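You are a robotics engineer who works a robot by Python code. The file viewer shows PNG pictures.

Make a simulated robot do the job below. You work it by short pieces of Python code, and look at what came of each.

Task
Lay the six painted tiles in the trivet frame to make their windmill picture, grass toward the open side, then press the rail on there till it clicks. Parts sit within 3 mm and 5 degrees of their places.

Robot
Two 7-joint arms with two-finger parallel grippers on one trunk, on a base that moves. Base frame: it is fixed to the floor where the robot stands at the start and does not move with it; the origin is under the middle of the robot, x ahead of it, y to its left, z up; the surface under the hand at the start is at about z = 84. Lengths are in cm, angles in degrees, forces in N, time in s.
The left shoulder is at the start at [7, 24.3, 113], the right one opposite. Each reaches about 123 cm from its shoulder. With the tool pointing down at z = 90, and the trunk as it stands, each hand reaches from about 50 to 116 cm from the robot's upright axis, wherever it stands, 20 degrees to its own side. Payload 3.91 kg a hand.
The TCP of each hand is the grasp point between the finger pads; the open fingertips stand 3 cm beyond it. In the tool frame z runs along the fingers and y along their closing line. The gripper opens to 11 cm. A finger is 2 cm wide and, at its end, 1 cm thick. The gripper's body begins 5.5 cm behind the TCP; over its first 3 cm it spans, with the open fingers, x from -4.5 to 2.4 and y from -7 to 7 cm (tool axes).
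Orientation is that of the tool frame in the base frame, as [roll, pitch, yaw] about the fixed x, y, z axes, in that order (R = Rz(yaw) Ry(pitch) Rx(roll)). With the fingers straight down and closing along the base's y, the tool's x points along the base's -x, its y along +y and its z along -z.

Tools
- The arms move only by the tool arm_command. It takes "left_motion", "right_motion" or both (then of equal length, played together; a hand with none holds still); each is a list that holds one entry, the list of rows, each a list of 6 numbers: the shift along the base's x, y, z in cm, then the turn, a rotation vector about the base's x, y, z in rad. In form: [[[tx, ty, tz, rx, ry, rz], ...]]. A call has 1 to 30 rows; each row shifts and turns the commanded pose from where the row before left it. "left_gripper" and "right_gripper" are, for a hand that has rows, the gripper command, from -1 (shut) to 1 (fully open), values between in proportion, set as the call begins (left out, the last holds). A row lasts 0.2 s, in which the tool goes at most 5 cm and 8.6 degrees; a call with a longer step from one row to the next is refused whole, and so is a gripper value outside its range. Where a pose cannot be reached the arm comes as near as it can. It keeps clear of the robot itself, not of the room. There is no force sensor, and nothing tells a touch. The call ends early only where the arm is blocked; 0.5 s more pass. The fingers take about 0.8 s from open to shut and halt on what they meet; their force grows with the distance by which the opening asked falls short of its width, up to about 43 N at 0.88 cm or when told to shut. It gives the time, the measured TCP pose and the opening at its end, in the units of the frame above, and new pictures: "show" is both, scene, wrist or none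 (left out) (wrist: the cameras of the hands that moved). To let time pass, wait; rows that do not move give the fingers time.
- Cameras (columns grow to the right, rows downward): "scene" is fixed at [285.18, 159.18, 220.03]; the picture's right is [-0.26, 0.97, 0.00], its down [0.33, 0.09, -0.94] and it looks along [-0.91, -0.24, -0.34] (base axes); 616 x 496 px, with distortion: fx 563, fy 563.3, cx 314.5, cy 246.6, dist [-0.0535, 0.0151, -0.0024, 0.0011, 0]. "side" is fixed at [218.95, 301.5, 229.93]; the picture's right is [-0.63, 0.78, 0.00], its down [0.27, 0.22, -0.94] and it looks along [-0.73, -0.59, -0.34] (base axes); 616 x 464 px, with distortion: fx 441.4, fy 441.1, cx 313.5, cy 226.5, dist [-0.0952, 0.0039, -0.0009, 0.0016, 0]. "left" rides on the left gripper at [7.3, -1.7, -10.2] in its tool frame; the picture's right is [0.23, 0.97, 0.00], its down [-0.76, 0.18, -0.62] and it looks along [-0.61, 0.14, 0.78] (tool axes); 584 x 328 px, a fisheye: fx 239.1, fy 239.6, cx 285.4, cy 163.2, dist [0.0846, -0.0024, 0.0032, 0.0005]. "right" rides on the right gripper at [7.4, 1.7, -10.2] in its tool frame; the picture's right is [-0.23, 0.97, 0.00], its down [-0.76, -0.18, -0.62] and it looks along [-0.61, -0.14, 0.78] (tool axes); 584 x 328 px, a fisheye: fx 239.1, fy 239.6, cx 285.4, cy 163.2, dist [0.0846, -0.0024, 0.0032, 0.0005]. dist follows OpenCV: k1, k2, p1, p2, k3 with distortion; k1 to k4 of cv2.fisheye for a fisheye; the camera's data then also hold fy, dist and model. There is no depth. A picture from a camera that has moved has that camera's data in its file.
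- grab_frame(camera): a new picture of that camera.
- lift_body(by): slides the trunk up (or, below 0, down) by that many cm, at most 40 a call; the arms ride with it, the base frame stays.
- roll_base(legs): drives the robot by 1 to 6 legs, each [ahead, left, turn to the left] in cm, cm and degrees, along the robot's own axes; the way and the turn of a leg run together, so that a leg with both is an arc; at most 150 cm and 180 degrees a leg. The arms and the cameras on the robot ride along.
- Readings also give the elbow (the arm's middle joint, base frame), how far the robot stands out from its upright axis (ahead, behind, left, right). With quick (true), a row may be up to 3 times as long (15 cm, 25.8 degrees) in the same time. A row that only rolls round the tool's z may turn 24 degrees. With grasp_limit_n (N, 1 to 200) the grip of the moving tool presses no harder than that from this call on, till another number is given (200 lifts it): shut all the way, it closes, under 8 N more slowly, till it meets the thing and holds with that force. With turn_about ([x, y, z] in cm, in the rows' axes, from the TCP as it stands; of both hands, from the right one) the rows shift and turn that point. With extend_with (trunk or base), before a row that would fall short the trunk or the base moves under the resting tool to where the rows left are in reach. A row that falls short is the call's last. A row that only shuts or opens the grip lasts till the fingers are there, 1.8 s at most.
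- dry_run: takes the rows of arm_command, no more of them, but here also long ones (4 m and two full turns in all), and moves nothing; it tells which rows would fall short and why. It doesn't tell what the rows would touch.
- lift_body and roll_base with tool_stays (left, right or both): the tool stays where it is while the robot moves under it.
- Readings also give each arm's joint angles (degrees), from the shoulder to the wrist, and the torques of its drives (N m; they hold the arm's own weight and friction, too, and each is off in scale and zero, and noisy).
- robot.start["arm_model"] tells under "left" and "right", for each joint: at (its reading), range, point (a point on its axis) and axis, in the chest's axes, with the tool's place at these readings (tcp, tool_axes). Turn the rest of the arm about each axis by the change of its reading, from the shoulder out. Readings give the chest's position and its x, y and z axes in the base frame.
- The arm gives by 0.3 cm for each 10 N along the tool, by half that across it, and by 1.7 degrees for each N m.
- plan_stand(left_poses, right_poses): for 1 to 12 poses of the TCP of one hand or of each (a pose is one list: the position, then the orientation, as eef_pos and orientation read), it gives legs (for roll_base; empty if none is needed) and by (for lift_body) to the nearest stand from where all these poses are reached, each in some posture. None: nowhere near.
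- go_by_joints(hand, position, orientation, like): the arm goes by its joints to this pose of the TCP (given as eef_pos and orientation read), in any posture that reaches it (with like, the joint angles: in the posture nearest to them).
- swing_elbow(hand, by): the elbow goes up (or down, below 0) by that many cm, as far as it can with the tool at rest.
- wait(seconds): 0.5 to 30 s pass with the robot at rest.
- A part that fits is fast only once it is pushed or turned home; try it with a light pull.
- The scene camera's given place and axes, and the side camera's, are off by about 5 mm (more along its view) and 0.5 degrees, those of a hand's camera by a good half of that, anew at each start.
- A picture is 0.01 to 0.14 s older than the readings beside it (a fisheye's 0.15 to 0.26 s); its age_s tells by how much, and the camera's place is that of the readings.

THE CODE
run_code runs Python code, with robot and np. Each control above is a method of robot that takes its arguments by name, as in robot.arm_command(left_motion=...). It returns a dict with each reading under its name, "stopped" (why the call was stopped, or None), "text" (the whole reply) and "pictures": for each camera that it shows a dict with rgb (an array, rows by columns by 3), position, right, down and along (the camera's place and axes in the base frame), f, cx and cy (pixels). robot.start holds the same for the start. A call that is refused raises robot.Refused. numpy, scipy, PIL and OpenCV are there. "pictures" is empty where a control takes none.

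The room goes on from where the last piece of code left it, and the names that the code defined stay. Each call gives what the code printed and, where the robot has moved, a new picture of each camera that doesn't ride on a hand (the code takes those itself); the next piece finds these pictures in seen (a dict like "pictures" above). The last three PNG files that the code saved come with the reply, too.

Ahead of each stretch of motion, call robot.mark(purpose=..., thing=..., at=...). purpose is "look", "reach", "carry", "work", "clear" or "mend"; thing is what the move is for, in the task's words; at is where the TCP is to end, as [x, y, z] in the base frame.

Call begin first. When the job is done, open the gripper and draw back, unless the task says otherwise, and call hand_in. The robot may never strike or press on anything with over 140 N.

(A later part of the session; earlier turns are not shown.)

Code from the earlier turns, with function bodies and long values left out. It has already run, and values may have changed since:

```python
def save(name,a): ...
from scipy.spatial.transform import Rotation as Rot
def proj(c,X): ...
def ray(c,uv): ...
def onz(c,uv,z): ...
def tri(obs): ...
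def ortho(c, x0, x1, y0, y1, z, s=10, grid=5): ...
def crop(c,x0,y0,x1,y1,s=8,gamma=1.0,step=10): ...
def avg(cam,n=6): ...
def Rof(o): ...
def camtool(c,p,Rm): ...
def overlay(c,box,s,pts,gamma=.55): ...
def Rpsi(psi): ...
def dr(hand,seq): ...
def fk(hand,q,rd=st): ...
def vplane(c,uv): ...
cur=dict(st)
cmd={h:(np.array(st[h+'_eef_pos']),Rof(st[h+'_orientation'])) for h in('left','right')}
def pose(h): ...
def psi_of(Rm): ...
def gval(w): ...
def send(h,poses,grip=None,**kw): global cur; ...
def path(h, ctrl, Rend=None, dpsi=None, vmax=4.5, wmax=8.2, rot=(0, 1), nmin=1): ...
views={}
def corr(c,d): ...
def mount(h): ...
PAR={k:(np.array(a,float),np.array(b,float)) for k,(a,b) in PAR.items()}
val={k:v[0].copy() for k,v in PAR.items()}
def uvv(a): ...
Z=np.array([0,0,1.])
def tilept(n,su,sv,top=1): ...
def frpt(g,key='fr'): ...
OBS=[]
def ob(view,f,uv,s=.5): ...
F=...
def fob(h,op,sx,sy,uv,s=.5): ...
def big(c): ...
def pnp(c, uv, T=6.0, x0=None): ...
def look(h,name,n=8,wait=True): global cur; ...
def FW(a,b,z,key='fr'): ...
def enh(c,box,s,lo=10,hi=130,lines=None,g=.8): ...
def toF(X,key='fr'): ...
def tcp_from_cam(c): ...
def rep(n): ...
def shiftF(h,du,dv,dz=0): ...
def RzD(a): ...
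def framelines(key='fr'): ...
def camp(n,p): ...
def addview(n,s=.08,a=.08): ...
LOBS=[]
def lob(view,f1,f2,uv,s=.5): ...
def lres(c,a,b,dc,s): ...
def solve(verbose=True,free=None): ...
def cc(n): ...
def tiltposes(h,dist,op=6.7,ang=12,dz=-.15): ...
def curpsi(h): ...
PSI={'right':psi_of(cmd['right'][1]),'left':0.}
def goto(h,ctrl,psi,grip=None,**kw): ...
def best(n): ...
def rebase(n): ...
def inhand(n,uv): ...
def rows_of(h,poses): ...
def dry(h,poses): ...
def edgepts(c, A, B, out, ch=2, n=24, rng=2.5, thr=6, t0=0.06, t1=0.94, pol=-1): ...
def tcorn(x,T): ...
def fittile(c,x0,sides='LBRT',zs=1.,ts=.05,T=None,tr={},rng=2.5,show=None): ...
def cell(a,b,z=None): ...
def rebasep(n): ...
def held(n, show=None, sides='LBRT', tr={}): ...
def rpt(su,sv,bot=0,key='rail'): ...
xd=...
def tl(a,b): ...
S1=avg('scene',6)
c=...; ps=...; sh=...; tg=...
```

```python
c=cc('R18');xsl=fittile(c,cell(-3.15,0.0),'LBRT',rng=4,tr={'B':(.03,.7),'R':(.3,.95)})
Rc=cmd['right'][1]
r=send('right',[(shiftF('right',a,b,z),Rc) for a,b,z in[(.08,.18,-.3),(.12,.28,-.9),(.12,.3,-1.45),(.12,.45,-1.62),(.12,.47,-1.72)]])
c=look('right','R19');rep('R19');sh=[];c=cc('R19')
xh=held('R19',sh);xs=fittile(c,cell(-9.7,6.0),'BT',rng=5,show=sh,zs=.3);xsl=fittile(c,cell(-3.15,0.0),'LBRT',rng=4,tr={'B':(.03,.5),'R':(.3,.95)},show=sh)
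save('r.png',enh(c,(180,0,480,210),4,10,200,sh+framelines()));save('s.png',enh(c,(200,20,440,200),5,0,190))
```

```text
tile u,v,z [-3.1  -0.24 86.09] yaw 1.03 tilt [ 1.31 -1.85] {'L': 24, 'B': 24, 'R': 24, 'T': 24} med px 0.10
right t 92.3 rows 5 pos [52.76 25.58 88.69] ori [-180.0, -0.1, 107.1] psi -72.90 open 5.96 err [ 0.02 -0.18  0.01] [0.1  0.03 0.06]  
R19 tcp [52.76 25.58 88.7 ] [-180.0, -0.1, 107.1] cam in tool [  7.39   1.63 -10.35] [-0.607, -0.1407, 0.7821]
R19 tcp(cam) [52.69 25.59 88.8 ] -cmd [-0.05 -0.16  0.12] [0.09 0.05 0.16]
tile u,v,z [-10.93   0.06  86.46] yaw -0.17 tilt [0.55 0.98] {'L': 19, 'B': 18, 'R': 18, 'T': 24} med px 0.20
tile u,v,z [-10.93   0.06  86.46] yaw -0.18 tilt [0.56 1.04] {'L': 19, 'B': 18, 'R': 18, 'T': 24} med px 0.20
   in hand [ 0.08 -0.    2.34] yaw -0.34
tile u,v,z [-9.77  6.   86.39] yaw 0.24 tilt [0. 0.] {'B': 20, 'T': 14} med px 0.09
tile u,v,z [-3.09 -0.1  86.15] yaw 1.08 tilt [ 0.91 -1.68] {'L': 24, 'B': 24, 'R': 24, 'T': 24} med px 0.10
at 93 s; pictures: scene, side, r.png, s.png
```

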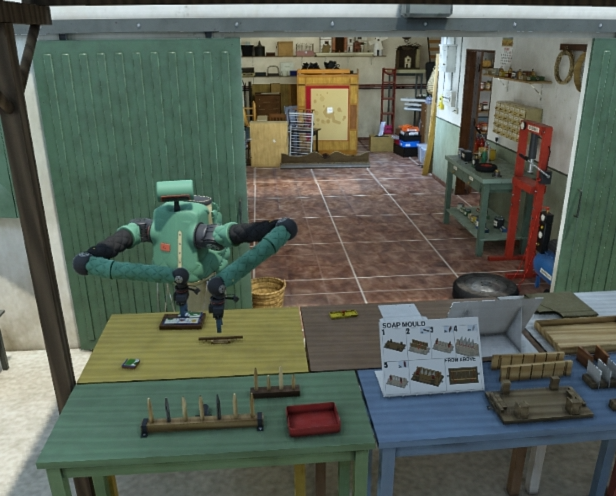

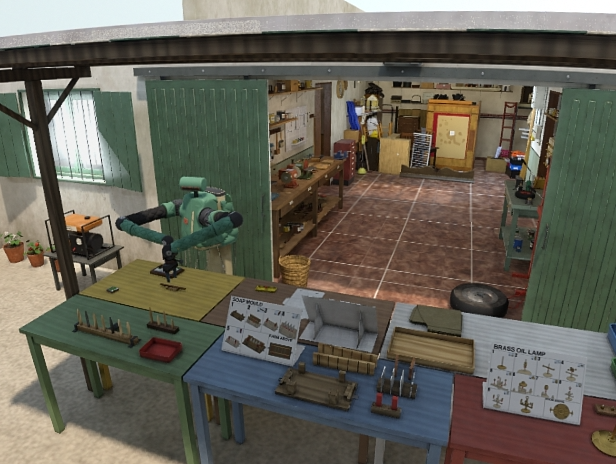

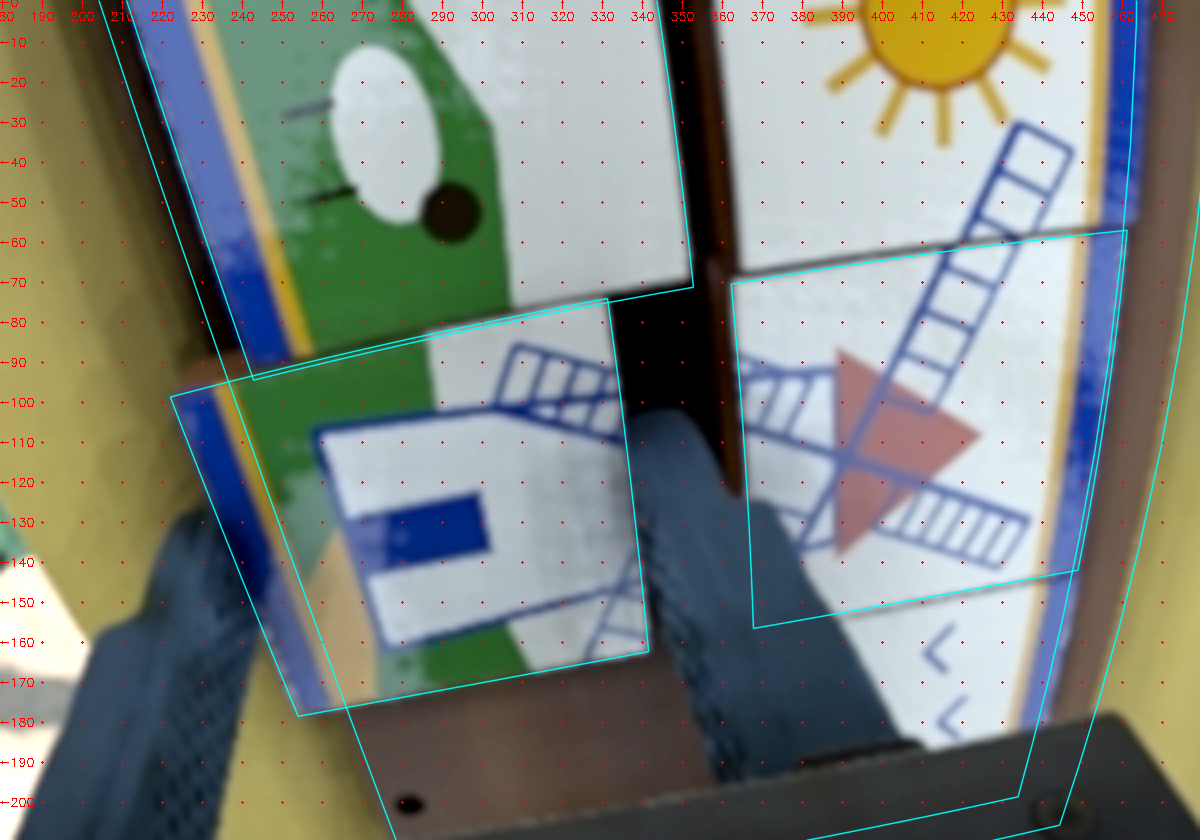

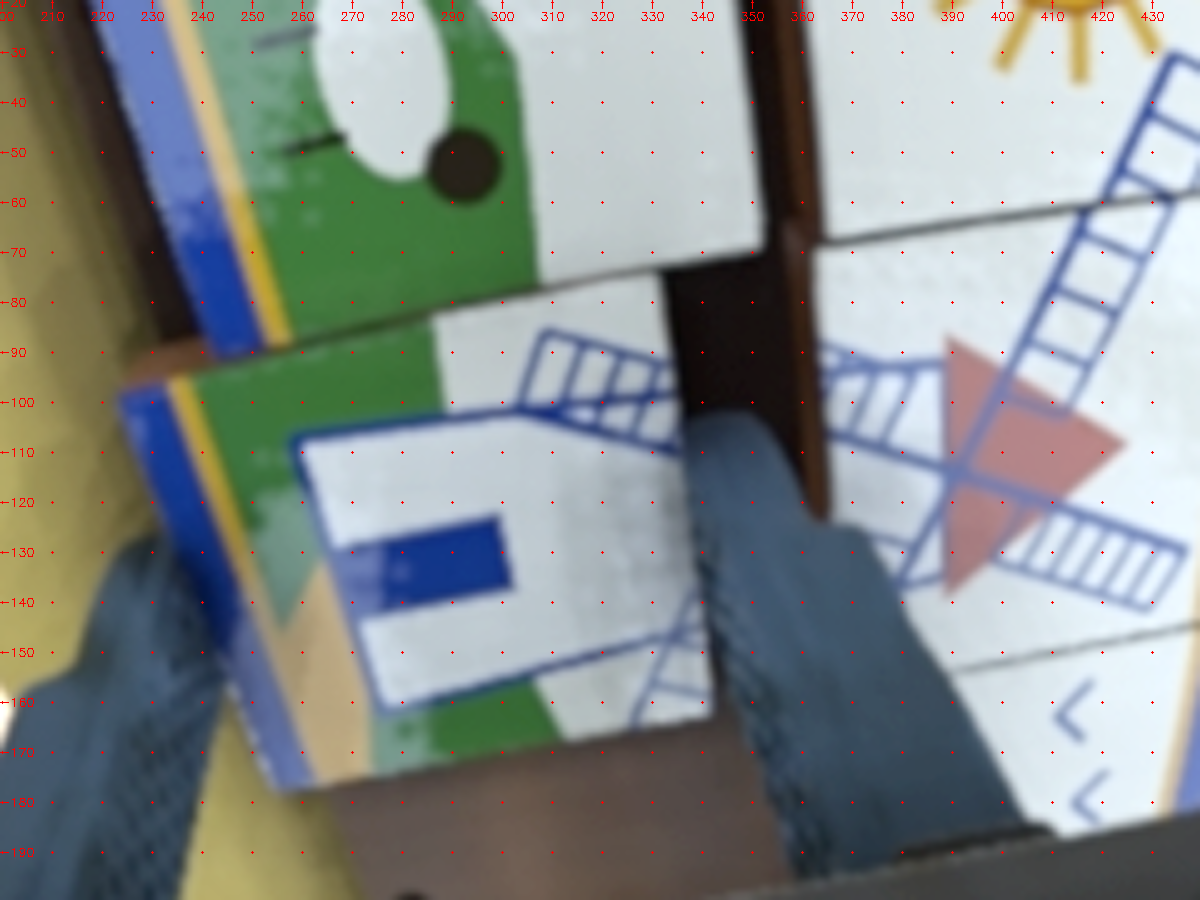

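```python
c=cc('R19');e=toF(onz(c,[(362.3,72),(365.3,120),(364.3,65),(360.5,25),(331.5,74),(341.8,162),(352.5,68)],86.38));print(e)
gap=e[2:4,0].mean()-e[4:6,0].mean();print(gap)
r=send('right',[(shiftF('right',0,0,-.13),cmd['right'][1])])
r=send('right',[cmd['right']],gval(6.7))
robot.mark(purpose='work',thing='door tile',at=list(map(float,FW(-9.7,0.05,89.1))))
r=send('right',tiltposes('right',gap+.38+.02,6.74,dz=0))
c=look('right','R20');rep('R20');c=cc('R20');sh=[]
save('l.png',enh(c,(160,0,440,210),5,0,190))
```

```text
[[-6.23  2.86 86.38]
 [-6.23 -0.09 86.38]
 [-6.09  3.23 86.38]
 [-6.1   5.31 86.38]
 [-7.89  3.05 86.38]
 [-7.91 -2.94 86.38]
 [-6.74  3.17 86.38]]
1.8018136154613513
right t 93.2 rows 1 pos [52.78 25.6  88.64] ori [179.9, -0.1, 107.0] psi -73.00 open 5.96 err [ 0.04 -0.16  0.09] [ 0.12 -0.07 -0.04]  
right t 94.2 rows 1 pos [52.75 25.55 88.7 ] ori [180.0, 0.0, 107.2] psi -72.80 open 6.71 err [ 0.01 -0.21  0.15] [ 0.   -0.    0.16]  
right t 96.3 rows 9 pos [54.12 25.96 89.25] ori [168.1, 0.1, 107.2] psi -72.80 open 6.72 err [-0.06 -0.24  0.06] [-0.13  0.07  0.16]  
R20 tcp [54.12 25.96 89.25] [168.0, 0.1, 107.2] cam in tool [  7.44   1.75 -10.28] [-0.6072, -0.1424, 0.7817]
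R20 tcp(cam) [54.12 26.04 89.3 ] -cmd [-0.05 -0.16  0.11] [-0.13  0.    0.12]
at 97 s; pictures: scene, side, l.png
```

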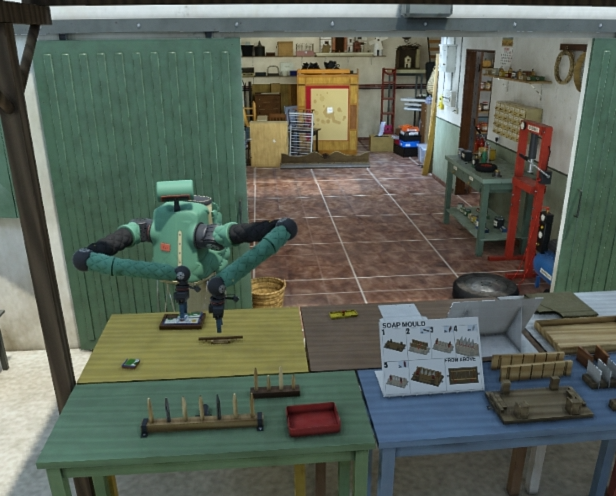

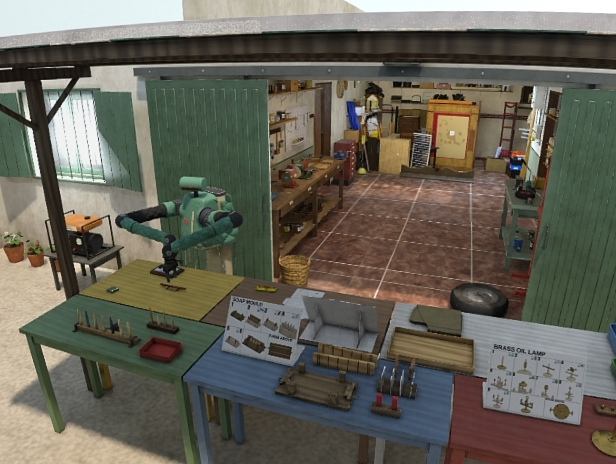

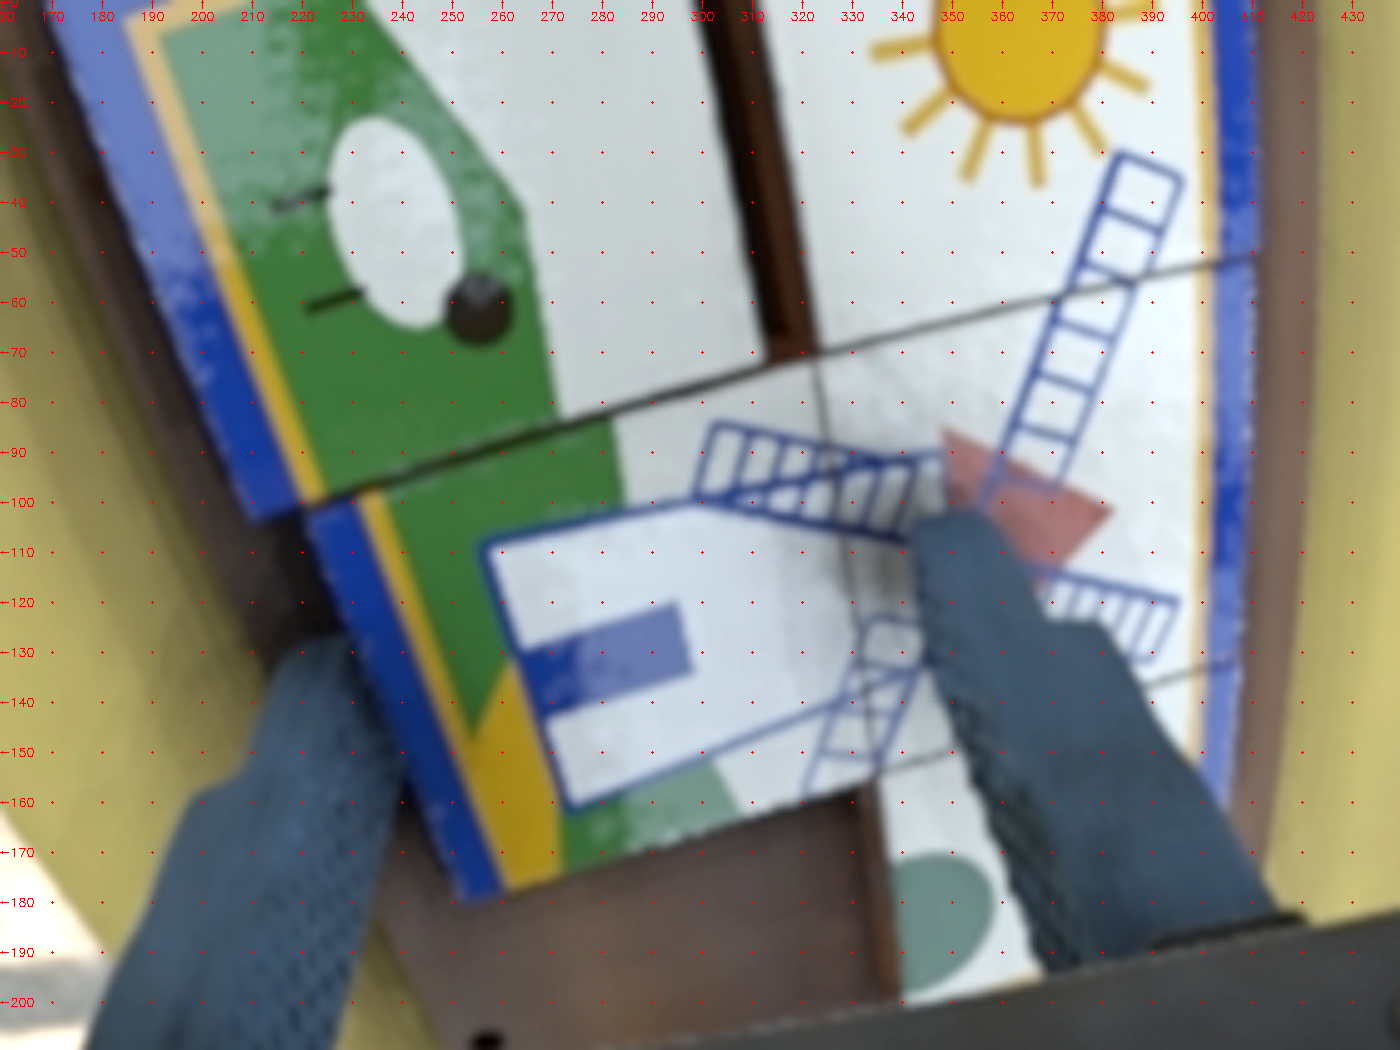

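```python
robot.mark(purpose='mend',thing='sheep tile',at=list(map(float,shiftF('right',0,6))))
Rc=cmd['right'][1]
r=send('right',[(shiftF('right',a,b,0),Rc) for a,b in[(-.8,.1),(-1.2,1.2),(-1.2,3.4),(-1.2,5.3),(-1.0,5.95),(-.65,6),(-.35,6),(-.12,6),(0,6)]])
c=look('right','R21');rep('R21');c=cc('R21')
save('l.png',enh(c,(170,10,440,210),5,0,190))
```

```text
right t 98.8 rows 9 pos [52.46 31.78 89.19] ori [168.2, 0.1, 107.2] psi -72.80 open 6.72 err [ 0.04 -0.15  0.  ] [-0.15  0.16  0.16]  
R21 tcp [52.47 31.77 89.16] [168.1, 0.1, 107.2] cam in tool [  7.26   1.75 -10.38] [-0.6061, -0.1432, 0.7823]
R21 tcp(cam) [52.49 31.69 89.29] -cmd [ 0.07 -0.24  0.11] [-0.09  0.12  0.07]
at 99 s; pictures: scene, side, l.png
```

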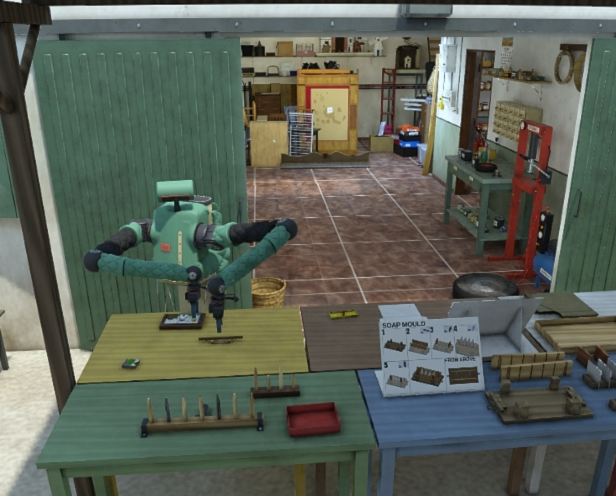

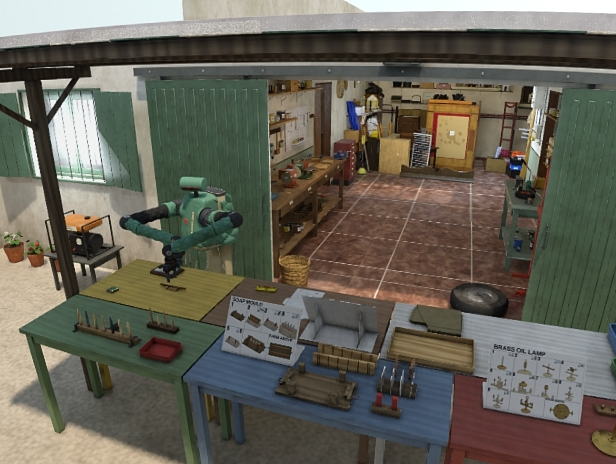

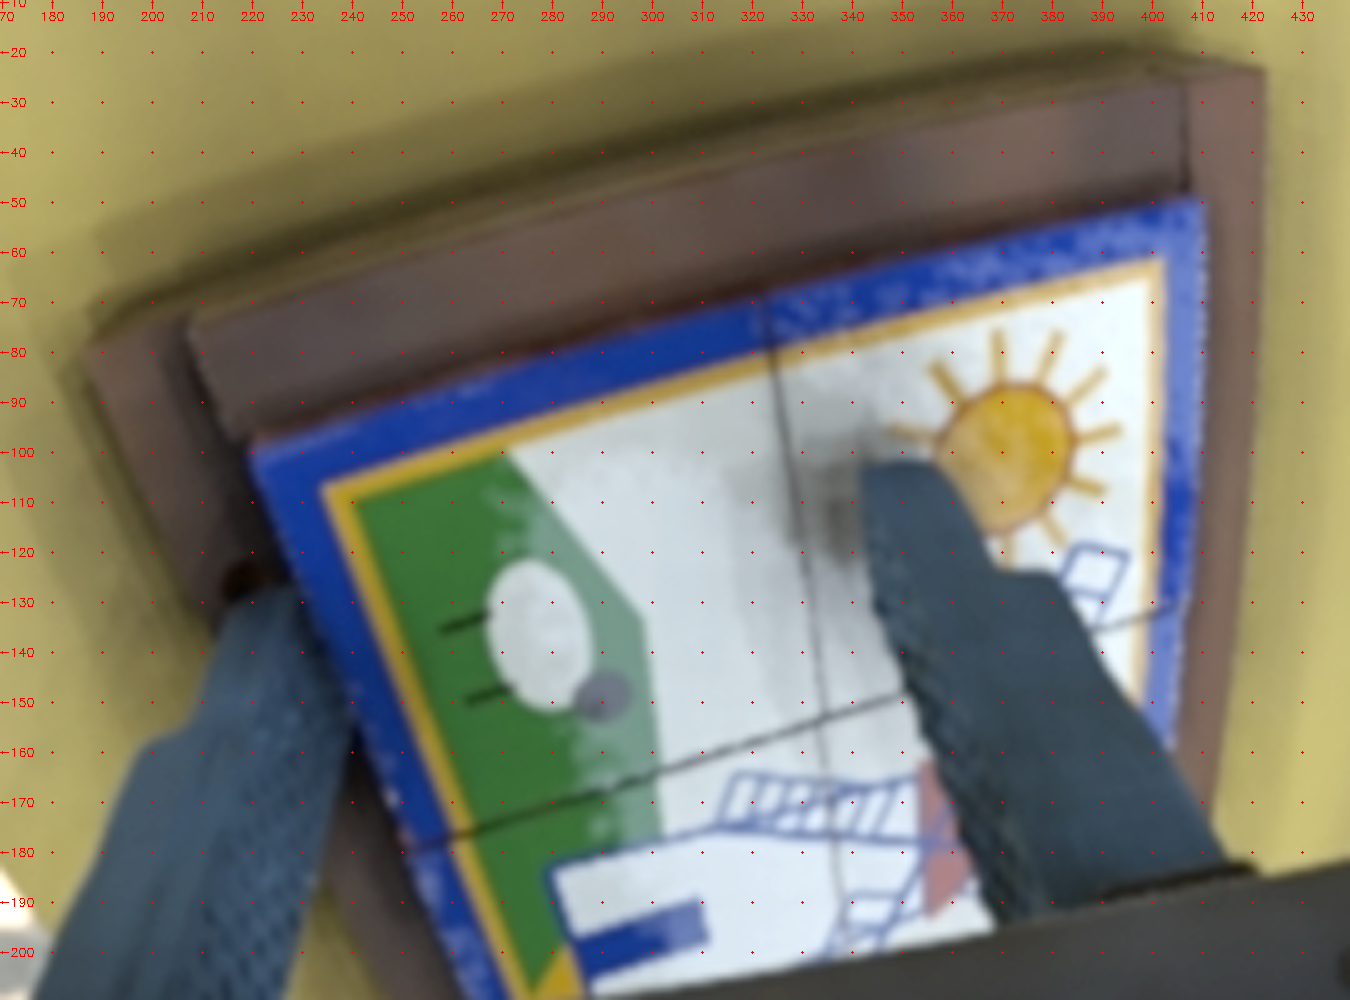

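```python
Q=onz(cc('R4'),[(563,187.5),(573,193.5),(553,217),(533,220.5)],85.13);print(Q,Q.mean(0))
def liftoff(h,ctrl,psi,back=.7,up=3.0,grip=None,rot=(0.02,.95)):
    u,v=uvv(val['fr'][2]);keep=cmd[h];p,Rm=keep
    pre=[(p-back*.7*u+.35*Z,Rm),(p-back*u+1.5*Z,Rm),(p-back*u+up*Z,Rm)]
    cmd[h]=pre[-1]
    ps=pre+path(h,[pre[-1][0]+4*Z]+ctrl,Rpsi(psi),psi-PSI[h],rot=rot);cmd[h]=keep
    d=dry(h,ps);print(len(ps),d);assert 'every row' in d
    r=send(h,ps,grip);PSI[h]=psi;return r
tg=np.array([99.2,23.8,93.])
robot.mark(purpose='reach',thing='tree tile',at=[99.2,23.8,87.35])
r=liftoff('right',[tg+4*Z,tg],2.,grip=gval(9.0))
c=look('right','R22');rep('R22')
save('r.png',big(c));save('l.png',ortho(cc('R22'),91,109,15,33,85.13,45,2))
S2=avg('scene',6);save('s.png',enh(S2,(150,303,215,338),14,0,220))
```

```text
[[ 97.23  27.21  85.13]
 [102.76  26.25  85.13]
 [103.45  20.64  85.13]
 [ 97.19  19.9   85.13]] [100.16  23.5   85.13]
17 every row is in reach
right t 103.2 rows 17 pos [99.51 23.75 92.84] ori [180.0, -0.2, -178.2] psi 1.80 open 8.98 err [ 0.31 -0.05 -0.16] [-0.01  0.2  -0.2 ]  
R22 tcp [99.46 23.82 92.9 ] [-179.9, -0.1, -178.3] cam in tool [  7.44   1.78 -10.38] [-0.6076, -0.1384, 0.7821]
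R22 tcp(cam) [99.39 23.93 93.03] -cmd [0.19 0.13 0.03] [ 0.05  0.06 -0.2 ]
at 104 s; pictures: scene, side, r.png, l.png, s.png
```

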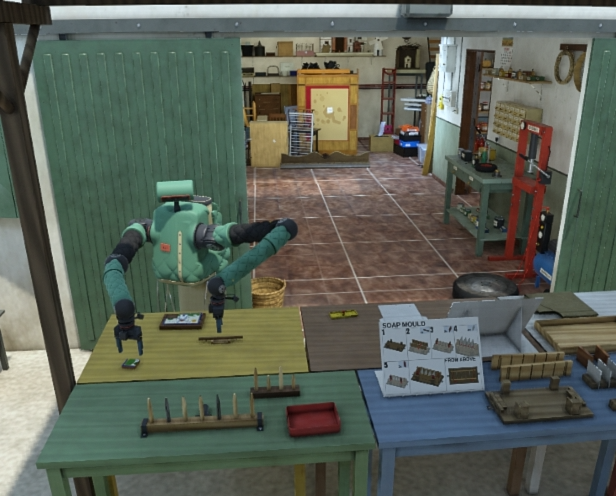

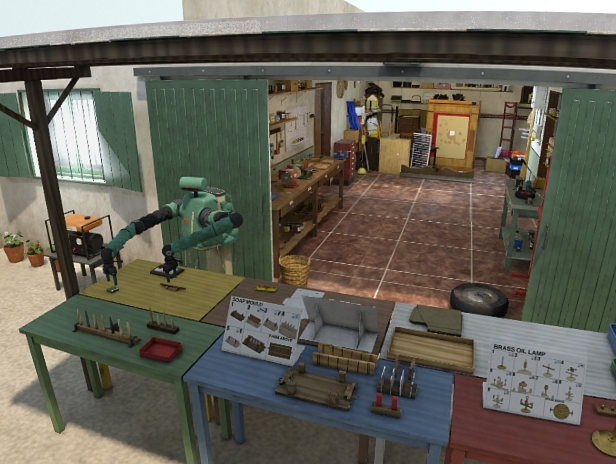

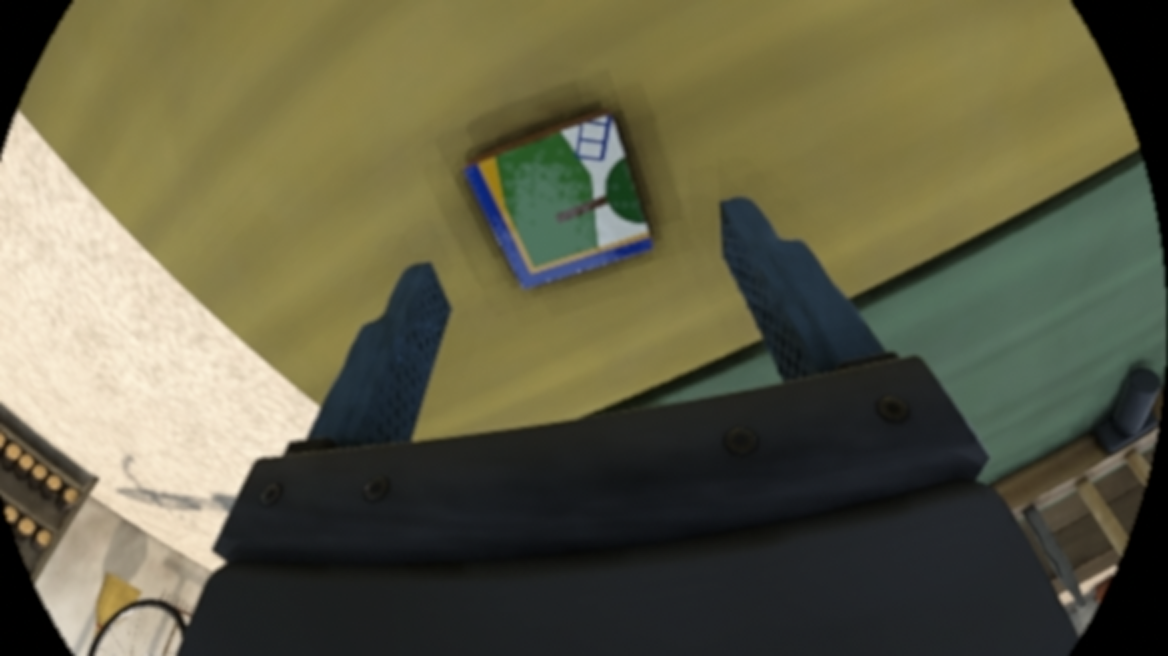

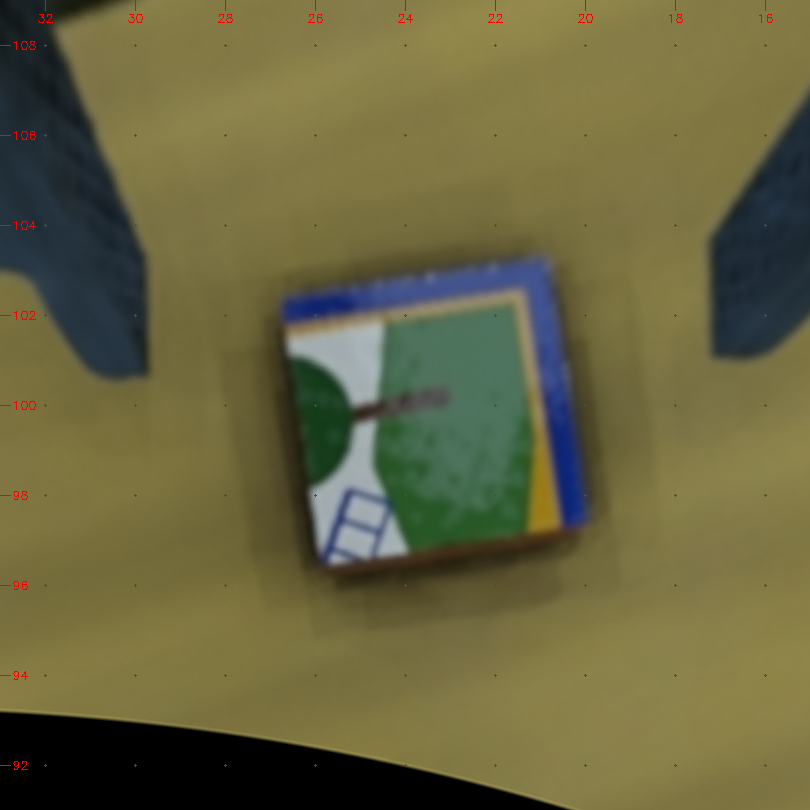

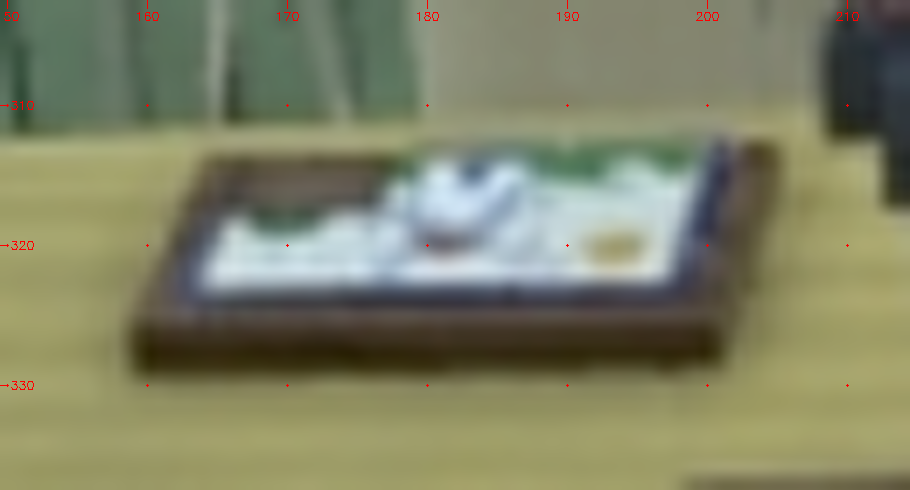

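```python
xt=fittile(cc('R22'),np.r_[99.85,23.35,85.13,0,0,98.5],rng=4,zs=.1);print(xt)
rebasep('R22')
tg=np.r_[xt[:2],87.35]
r=goto('right',[tg+3*Z,tg],xt[5]-90,vmax=2.0,rot=(0,.6))
r=send('right',[cmd['right']],-1,grasp_limit_n=20)
c=look('right','R23',wait=False);rep('R23')
sh=[];x=held('R23',sh)
if 5.8<cur['right_opening']<6.1:
    psi=val['fr'][2]-90;tg=FW(-10.85,-6.1,90.2)
    ps=path('right',[cmd['right'][0]+8*Z,tg+7*Z,tg],Rpsi(psi),psi-PSI['right'],rot=(.08,.92))
    d=dry('right',ps);print(len(ps),d)
    if 'every row' in d:
        robot.mark(purpose='carry',thing='tree tile',at=list(map(float,FW(-10.8,-6.05,88.55))))
        r=send('right',ps);PSI['right']=psi
        c=look('right','R24');rep('R24');sh=[];c=cc('R24')
        xh=held('R24',sh)
        save('r.png',enh(c,(180,0,480,210),4,10,200,sh+framelines()));save('s.png',enh(c,(200,20,440,200),5,0,160))
```

```text
tile u,v,z [ 33.49 -15.99  85.19] yaw 81.68 tilt [-0. -0.] {'L': 16, 'B': 24, 'R': 24, 'T': 21} med px 0.11
[99.84 23.34 85.19 -0.   -0.   98.73]
rebase [0.19 0.13 0.03]
right t 105.4 rows 5 pos [99.82 23.24 87.22] ori [-179.9, -0.4, -171.4] psi 8.60 open 8.98 err [-0.02 -0.1  -0.13] [-0.16  0.38 -0.12]  
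right t 108.5 rows 1 pos [99.72 23.06 87.27] ori [-180.0, -0.2, -171.5] psi 8.50 open 5.95 err [-0.12 -0.28 -0.08] [-0.03  0.2  -0.23]  
R23 tcp [99.72 23.06 87.27] [-180.0, -0.2, -171.5] cam in tool [  7.3    1.65 -10.32] [-0.6074, -0.1422, 0.7816]
R23 tcp(cam) [99.79 23.   87.35] -cmd [-0.05 -0.34  0.  ] [-0.1   0.15 -0.19]
tile u,v,z [ 33.35 -16.3   85.19] yaw 81.30 tilt [-0.41  0.31] {'L': 10, 'B': 19, 'R': 24, 'T': 12} med px 0.11
tile u,v,z [ 33.35 -16.3   85.2 ] yaw 81.29 tilt [-0.36  0.27] {'L': 10, 'B': 19, 'R': 24, 'T': 12} med px 0.11
   in hand [-0.    0.01  2.16] yaw -0.20
14 every row is in reach
right t 112.2 rows 14 pos [54.25 19.63 90.35] ori [179.8, 0.5, 106.9] psi -73.10 open 5.95 err [-0.3  -0.17  0.15] [-0.42 -0.34 -0.14]  
R24 tcp [54.26 19.6  90.3 ] [179.8, 0.5, 106.9] cam in tool [  7.17   1.69 -10.25] [-0.6055, -0.1409, 0.7832]
R24 tcp(cam) [54.29 19.44 90.29] -cmd [-0.25 -0.36  0.09] [-0.32 -0.31 -0.09]
tile u,v,z [-11.18  -6.38  88.18] yaw -0.17 tilt [-1.06  0.1 ] {'L': 9, 'B': 17, 'R': 24, 'T': 16} med px 0.11
tile u,v,z [-11.19  -6.38  88.18] yaw -0.17 tilt [-1.05  0.03] {'L': 9, 'B': 17, 'R': 24, 'T': 16} med px 0.12
   in hand [0.01 0.   2.11] yaw -0.08
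at 113 s; pictures: scene, side, r.png, s.png
```

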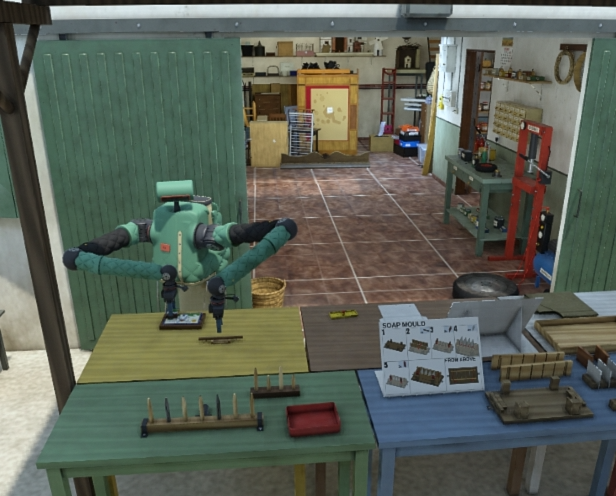

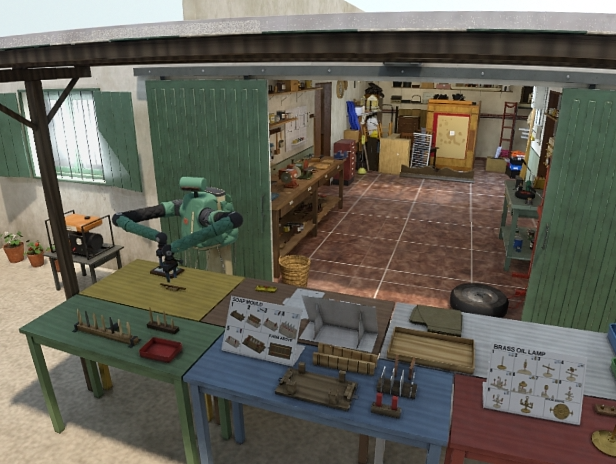

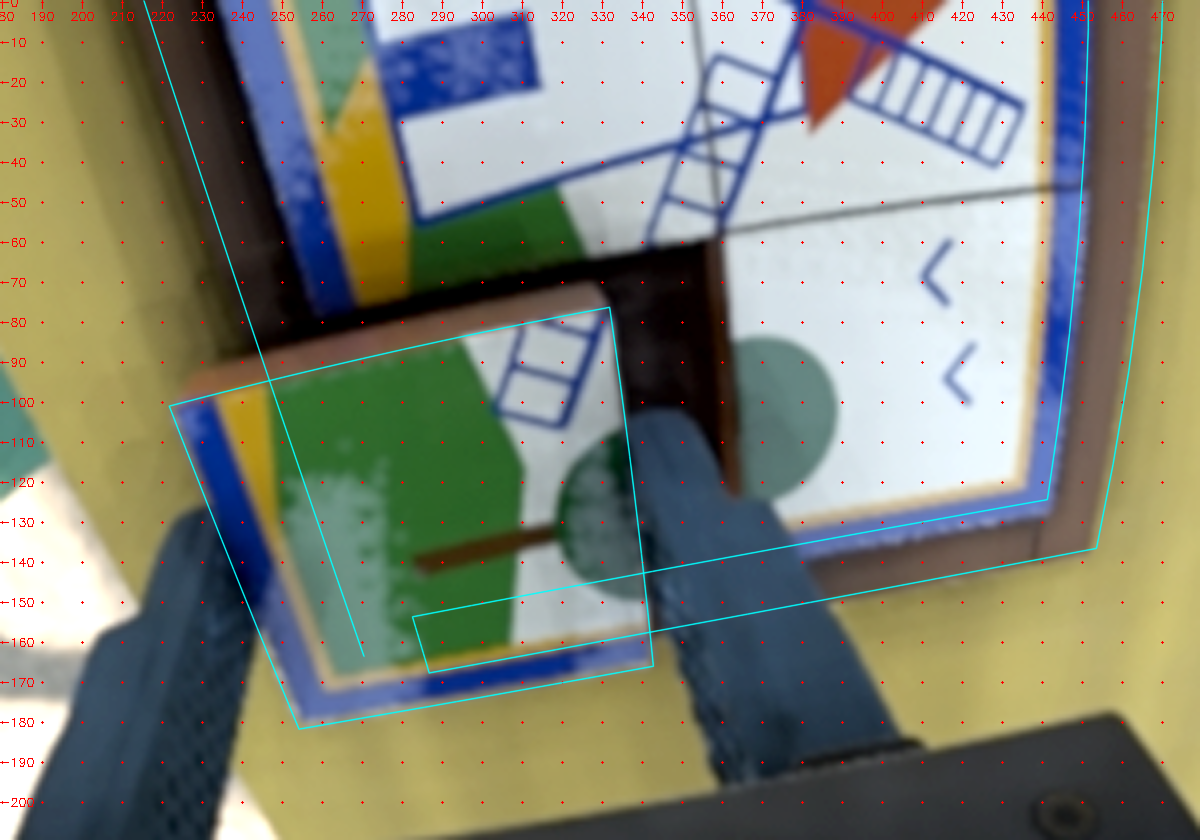

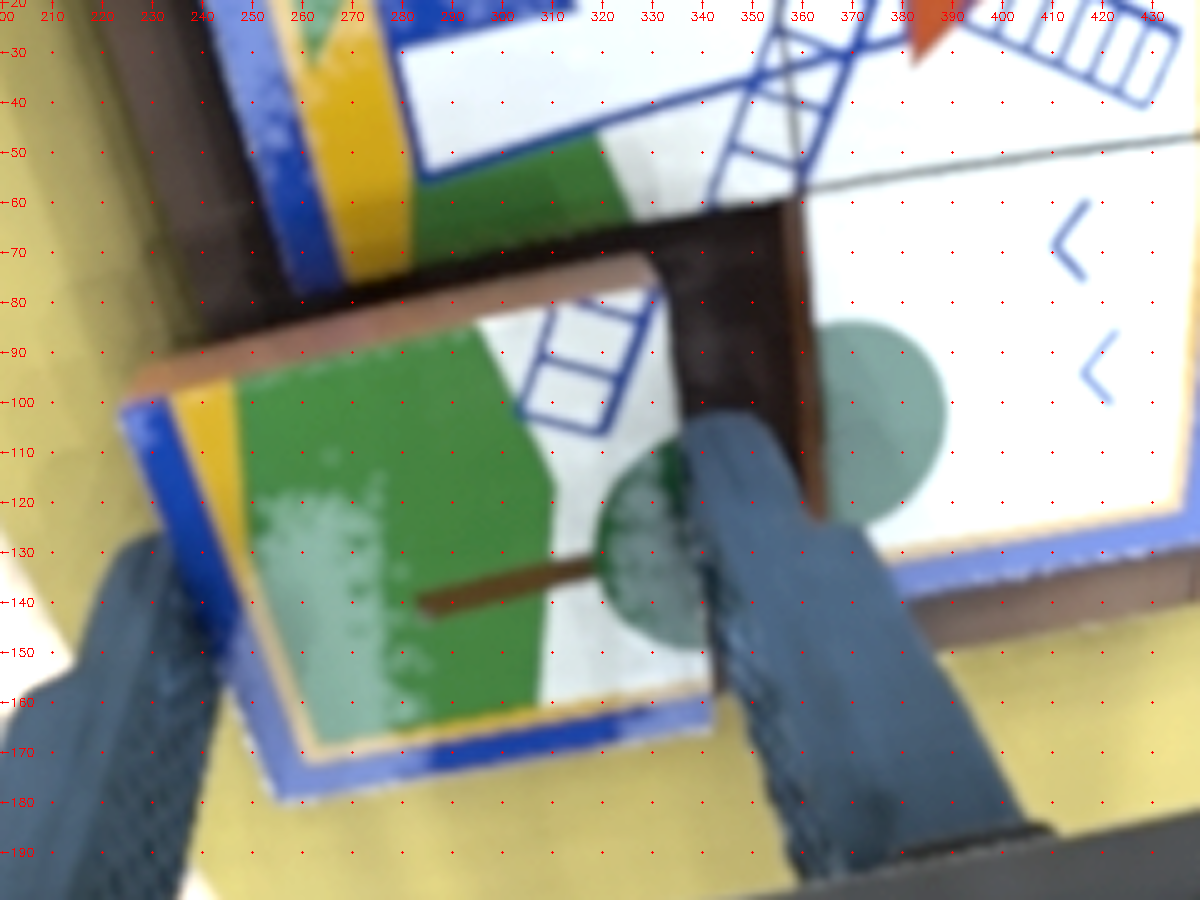

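```python
c=cc('R24');xbd=fittile(c,cell(-3.1,-6.05),'LBRT',rng=4,ts=.01,tr={'B':(.03,.7),'R':(.25,.95)})
for z in(86.2,86.35):
    e=toF(onz(c,[(350,60.3),(332,63.5),(274,76),(361,65),(364.7,120),(258,78)],z));print(e)
e=toF(onz(c,[(350,60.3),(332,63.5),(274,76),(361,65),(364.7,120)],86.3));hv=toF(xh[:3])
gl=e[:3,1].mean()-(hv[1]+3.0);gb=e[3:,0].mean()-(hv[0]+3.0);print('left gap',gl,'back gap',gb,'yaw of edge',np.degrees(np.arctan2(e[0,1]-e[2,1],e[0,0]-e[2,0])))
t=shiftF('right',gb-1.85,gl-.13,-.75)
Rc=Rot.from_rotvec(np.radians([.25,.25,.25])).as_matrix()@cmd['right'][1];PSI['right']+=.25
r=send('right',path('right',[t+.6*Z,t],Rc,vmax=.4,rot=(0,.4)))
c=look('right','R25');rep('R25');sh=[];c=cc('R25')
xh=held('R25',sh)
save('s.png',enh(c,(200,20,440,200),5,0,160))
```

```text
tile u,v,z [-3.04 -6.3  86.23] yaw 0.34 tilt [ 0. -0.] {'L': 24, 'B': 24, 'R': 24, 'T': 24} med px 0.18
[[ -6.72  -3.3   86.2 ]
 [ -7.8   -3.29  86.2 ]
 [-11.29  -3.31  86.2 ]
 [ -6.08  -3.69  86.2 ]
 [ -6.09  -7.51  86.2 ]
 [-12.24  -3.2   86.2 ]]
[[ -6.75  -3.25  86.35]
 [ -7.82  -3.25  86.35]
 [-11.27  -3.27  86.35]
 [ -6.12  -3.64  86.35]
 [ -6.12  -7.42  86.35]
 [-12.22  -3.16  86.35]]
left gap 0.10893689822004049 back gap 2.075114275837059 yaw of edge 0.1941069544990124
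right t 114.0 rows 4 pos [54.4  19.73 89.63] ori [179.9, -0.1, 106.9] psi -73.10 open 5.95 err [-0.37 -0.12  0.18] [-0.13 -0.32 -0.4 ]  
R25 tcp [54.4  19.73 89.63] [179.9, -0.1, 106.9] cam in tool [  7.21   1.76 -10.2 ] [-0.6066, -0.1418, 0.7823]
R25 tcp(cam) [54.49 19.61 89.58] -cmd [-0.28 -0.23  0.13] [-0.12 -0.3  -0.4 ]
tile u,v,z [-10.94  -6.26  87.43] yaw -0.26 tilt [-0.11  0.78] {'L': 9, 'B': 18, 'R': 24, 'T': 17} med px 0.22
tile u,v,z [-10.94  -6.26  87.43] yaw -0.27 tilt [-0.12  0.82] {'L': 9, 'B': 18, 'R': 24, 'T': 17} med px 0.22
   in hand [-0.    0.02  2.16] yaw -0.12
at 114 s; pictures: scene, side, s.png
```

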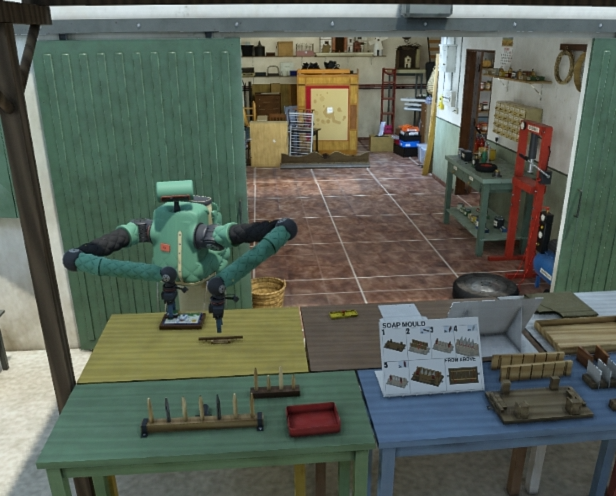

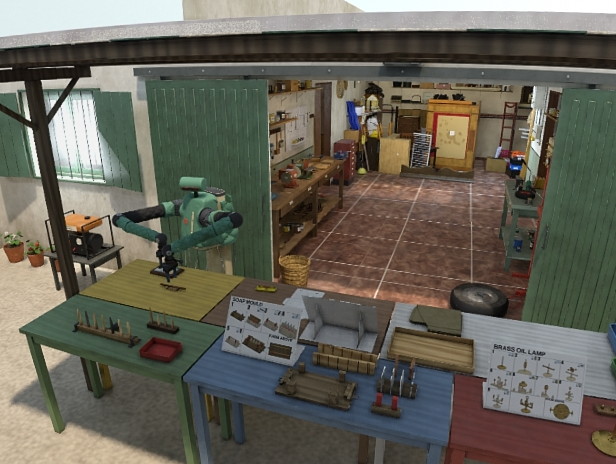

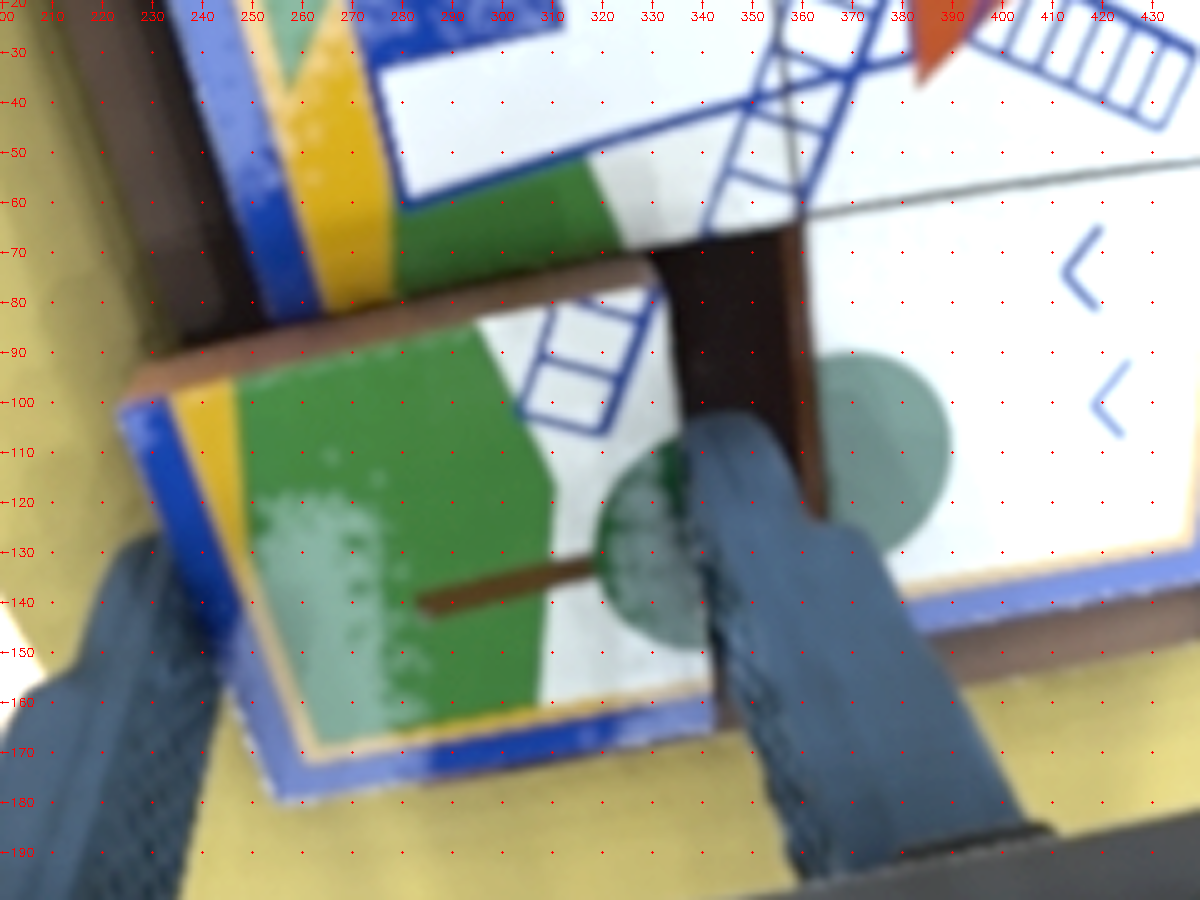

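```python
c=cc('R25');xbd=fittile(c,cell(-3.05,-6.2),'LBRT',rng=4,ts=.01,tr={'B':(.03,.6),'R':(.3,.95)})
z=xbd[2]+.03
e=toF(onz(c,[(350,65.3),(332,68.5),(268,82),(361.3,70),(365,120)],z));hv=toF(xh[:3]);print(e)
hl=toF(onz(c,[(326,77.3),(298,82.7),(240,96.3)],hv[2]));print(hl)
gl=e[:3,1].mean()-hl[:,1].mean();gb=e[3:,0].mean()-(hv[0]+3.0);print('left gap',gl,'back gap',gb,'height',hv[2]-z,'held v vs birds',hv[1]-toF(xbd[:3])[1])
print('outer wall',toF(onz(c,[(345,165),(400,156),(430,150.3)],z-.31)))
```

```text
tile u,v,z [-3.04 -6.25 86.29] yaw 0.40 tilt [ 0. -0.] {'L': 24, 'B': 24, 'R': 24, 'T': 24} med px 0.19
[[ -6.68  -3.21  86.32]
 [ -7.71  -3.2   86.32]
 [-11.38  -3.2   86.32]
 [ -6.07  -3.59  86.32]
 [ -6.05  -6.88  86.32]]
[[ -8.23  -3.26  87.43]
 [ -9.71  -3.24  87.43]
 [-12.89  -3.25  87.43]]
left gap 0.046195383638292675 back gap 1.8820365811904747 height 1.1100034534275096 held v vs birds -0.011520008106130852
outer wall [[ -7.59 -10.5   86.01]
 [ -3.37 -10.63  86.01]
 [ -0.89 -10.64  86.01]]
at 114 s; pictures: none, as the robot has not moved
```

```python
Rc=RzD(.4)@cmd['right'][1];PSI['right']+=.4
r=send('right',[(shiftF('right',a,b,z),Rc) for a,b,z in[(.02,.02,-.15),(.04,.04,-.35),(.05,.04,-.65),(.05,.03,-.9),(.05,.03,-1.05)]])
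c=look('right','R26');rep('R26');sh=[];c=cc('R26')
xh=held('R26',sh);xbd=fittile(c,cell(-3.05,-6.2),'LBRT',rng=4,ts=.01,tr={'B':(.03,.5),'R':(.3,.95)})
save('s.png',enh(c,(200,20,440,200),5,0,170))
```

```text
right t 115.6 rows 5 pos [54.66 19.76 88.86] ori [180.0, 0.3, 107.3] psi -72.70 open 5.99 err [-0.15 -0.13  0.46] [-0.53 -0.34 -0.39]  
R26 tcp [54.67 19.75 88.86] [180.0, 0.1, 107.4] cam in tool [  7.34   1.71 -10.18] [-0.6084, -0.1409, 0.7811]
R26 tcp(cam) [54.68 19.72 88.81] -cmd [-0.12 -0.17  0.41] [-0.45 -0.23 -0.14]
tile u,v,z [-10.74  -6.19  86.68] yaw 0.31 tilt [-8.34  0.57] {'L': 24, 'B': 17, 'R': 24, 'T': 15} med px 0.20
tile u,v,z [-10.74  -6.19  86.68] yaw 0.28 tilt [-8.32  0.62] {'L': 24, 'B': 17, 'R': 24, 'T': 15} med px 0.20
   in hand [0.03 0.01 2.12] yaw -0.23
tile u,v,z [-2.9  -6.12 86.16] yaw 0.59 tilt [ 0. -0.] {'L': 24, 'B': 24, 'R': 24, 'T': 24} med px 0.18
at 116 s; pictures: scene, side, s.png
```

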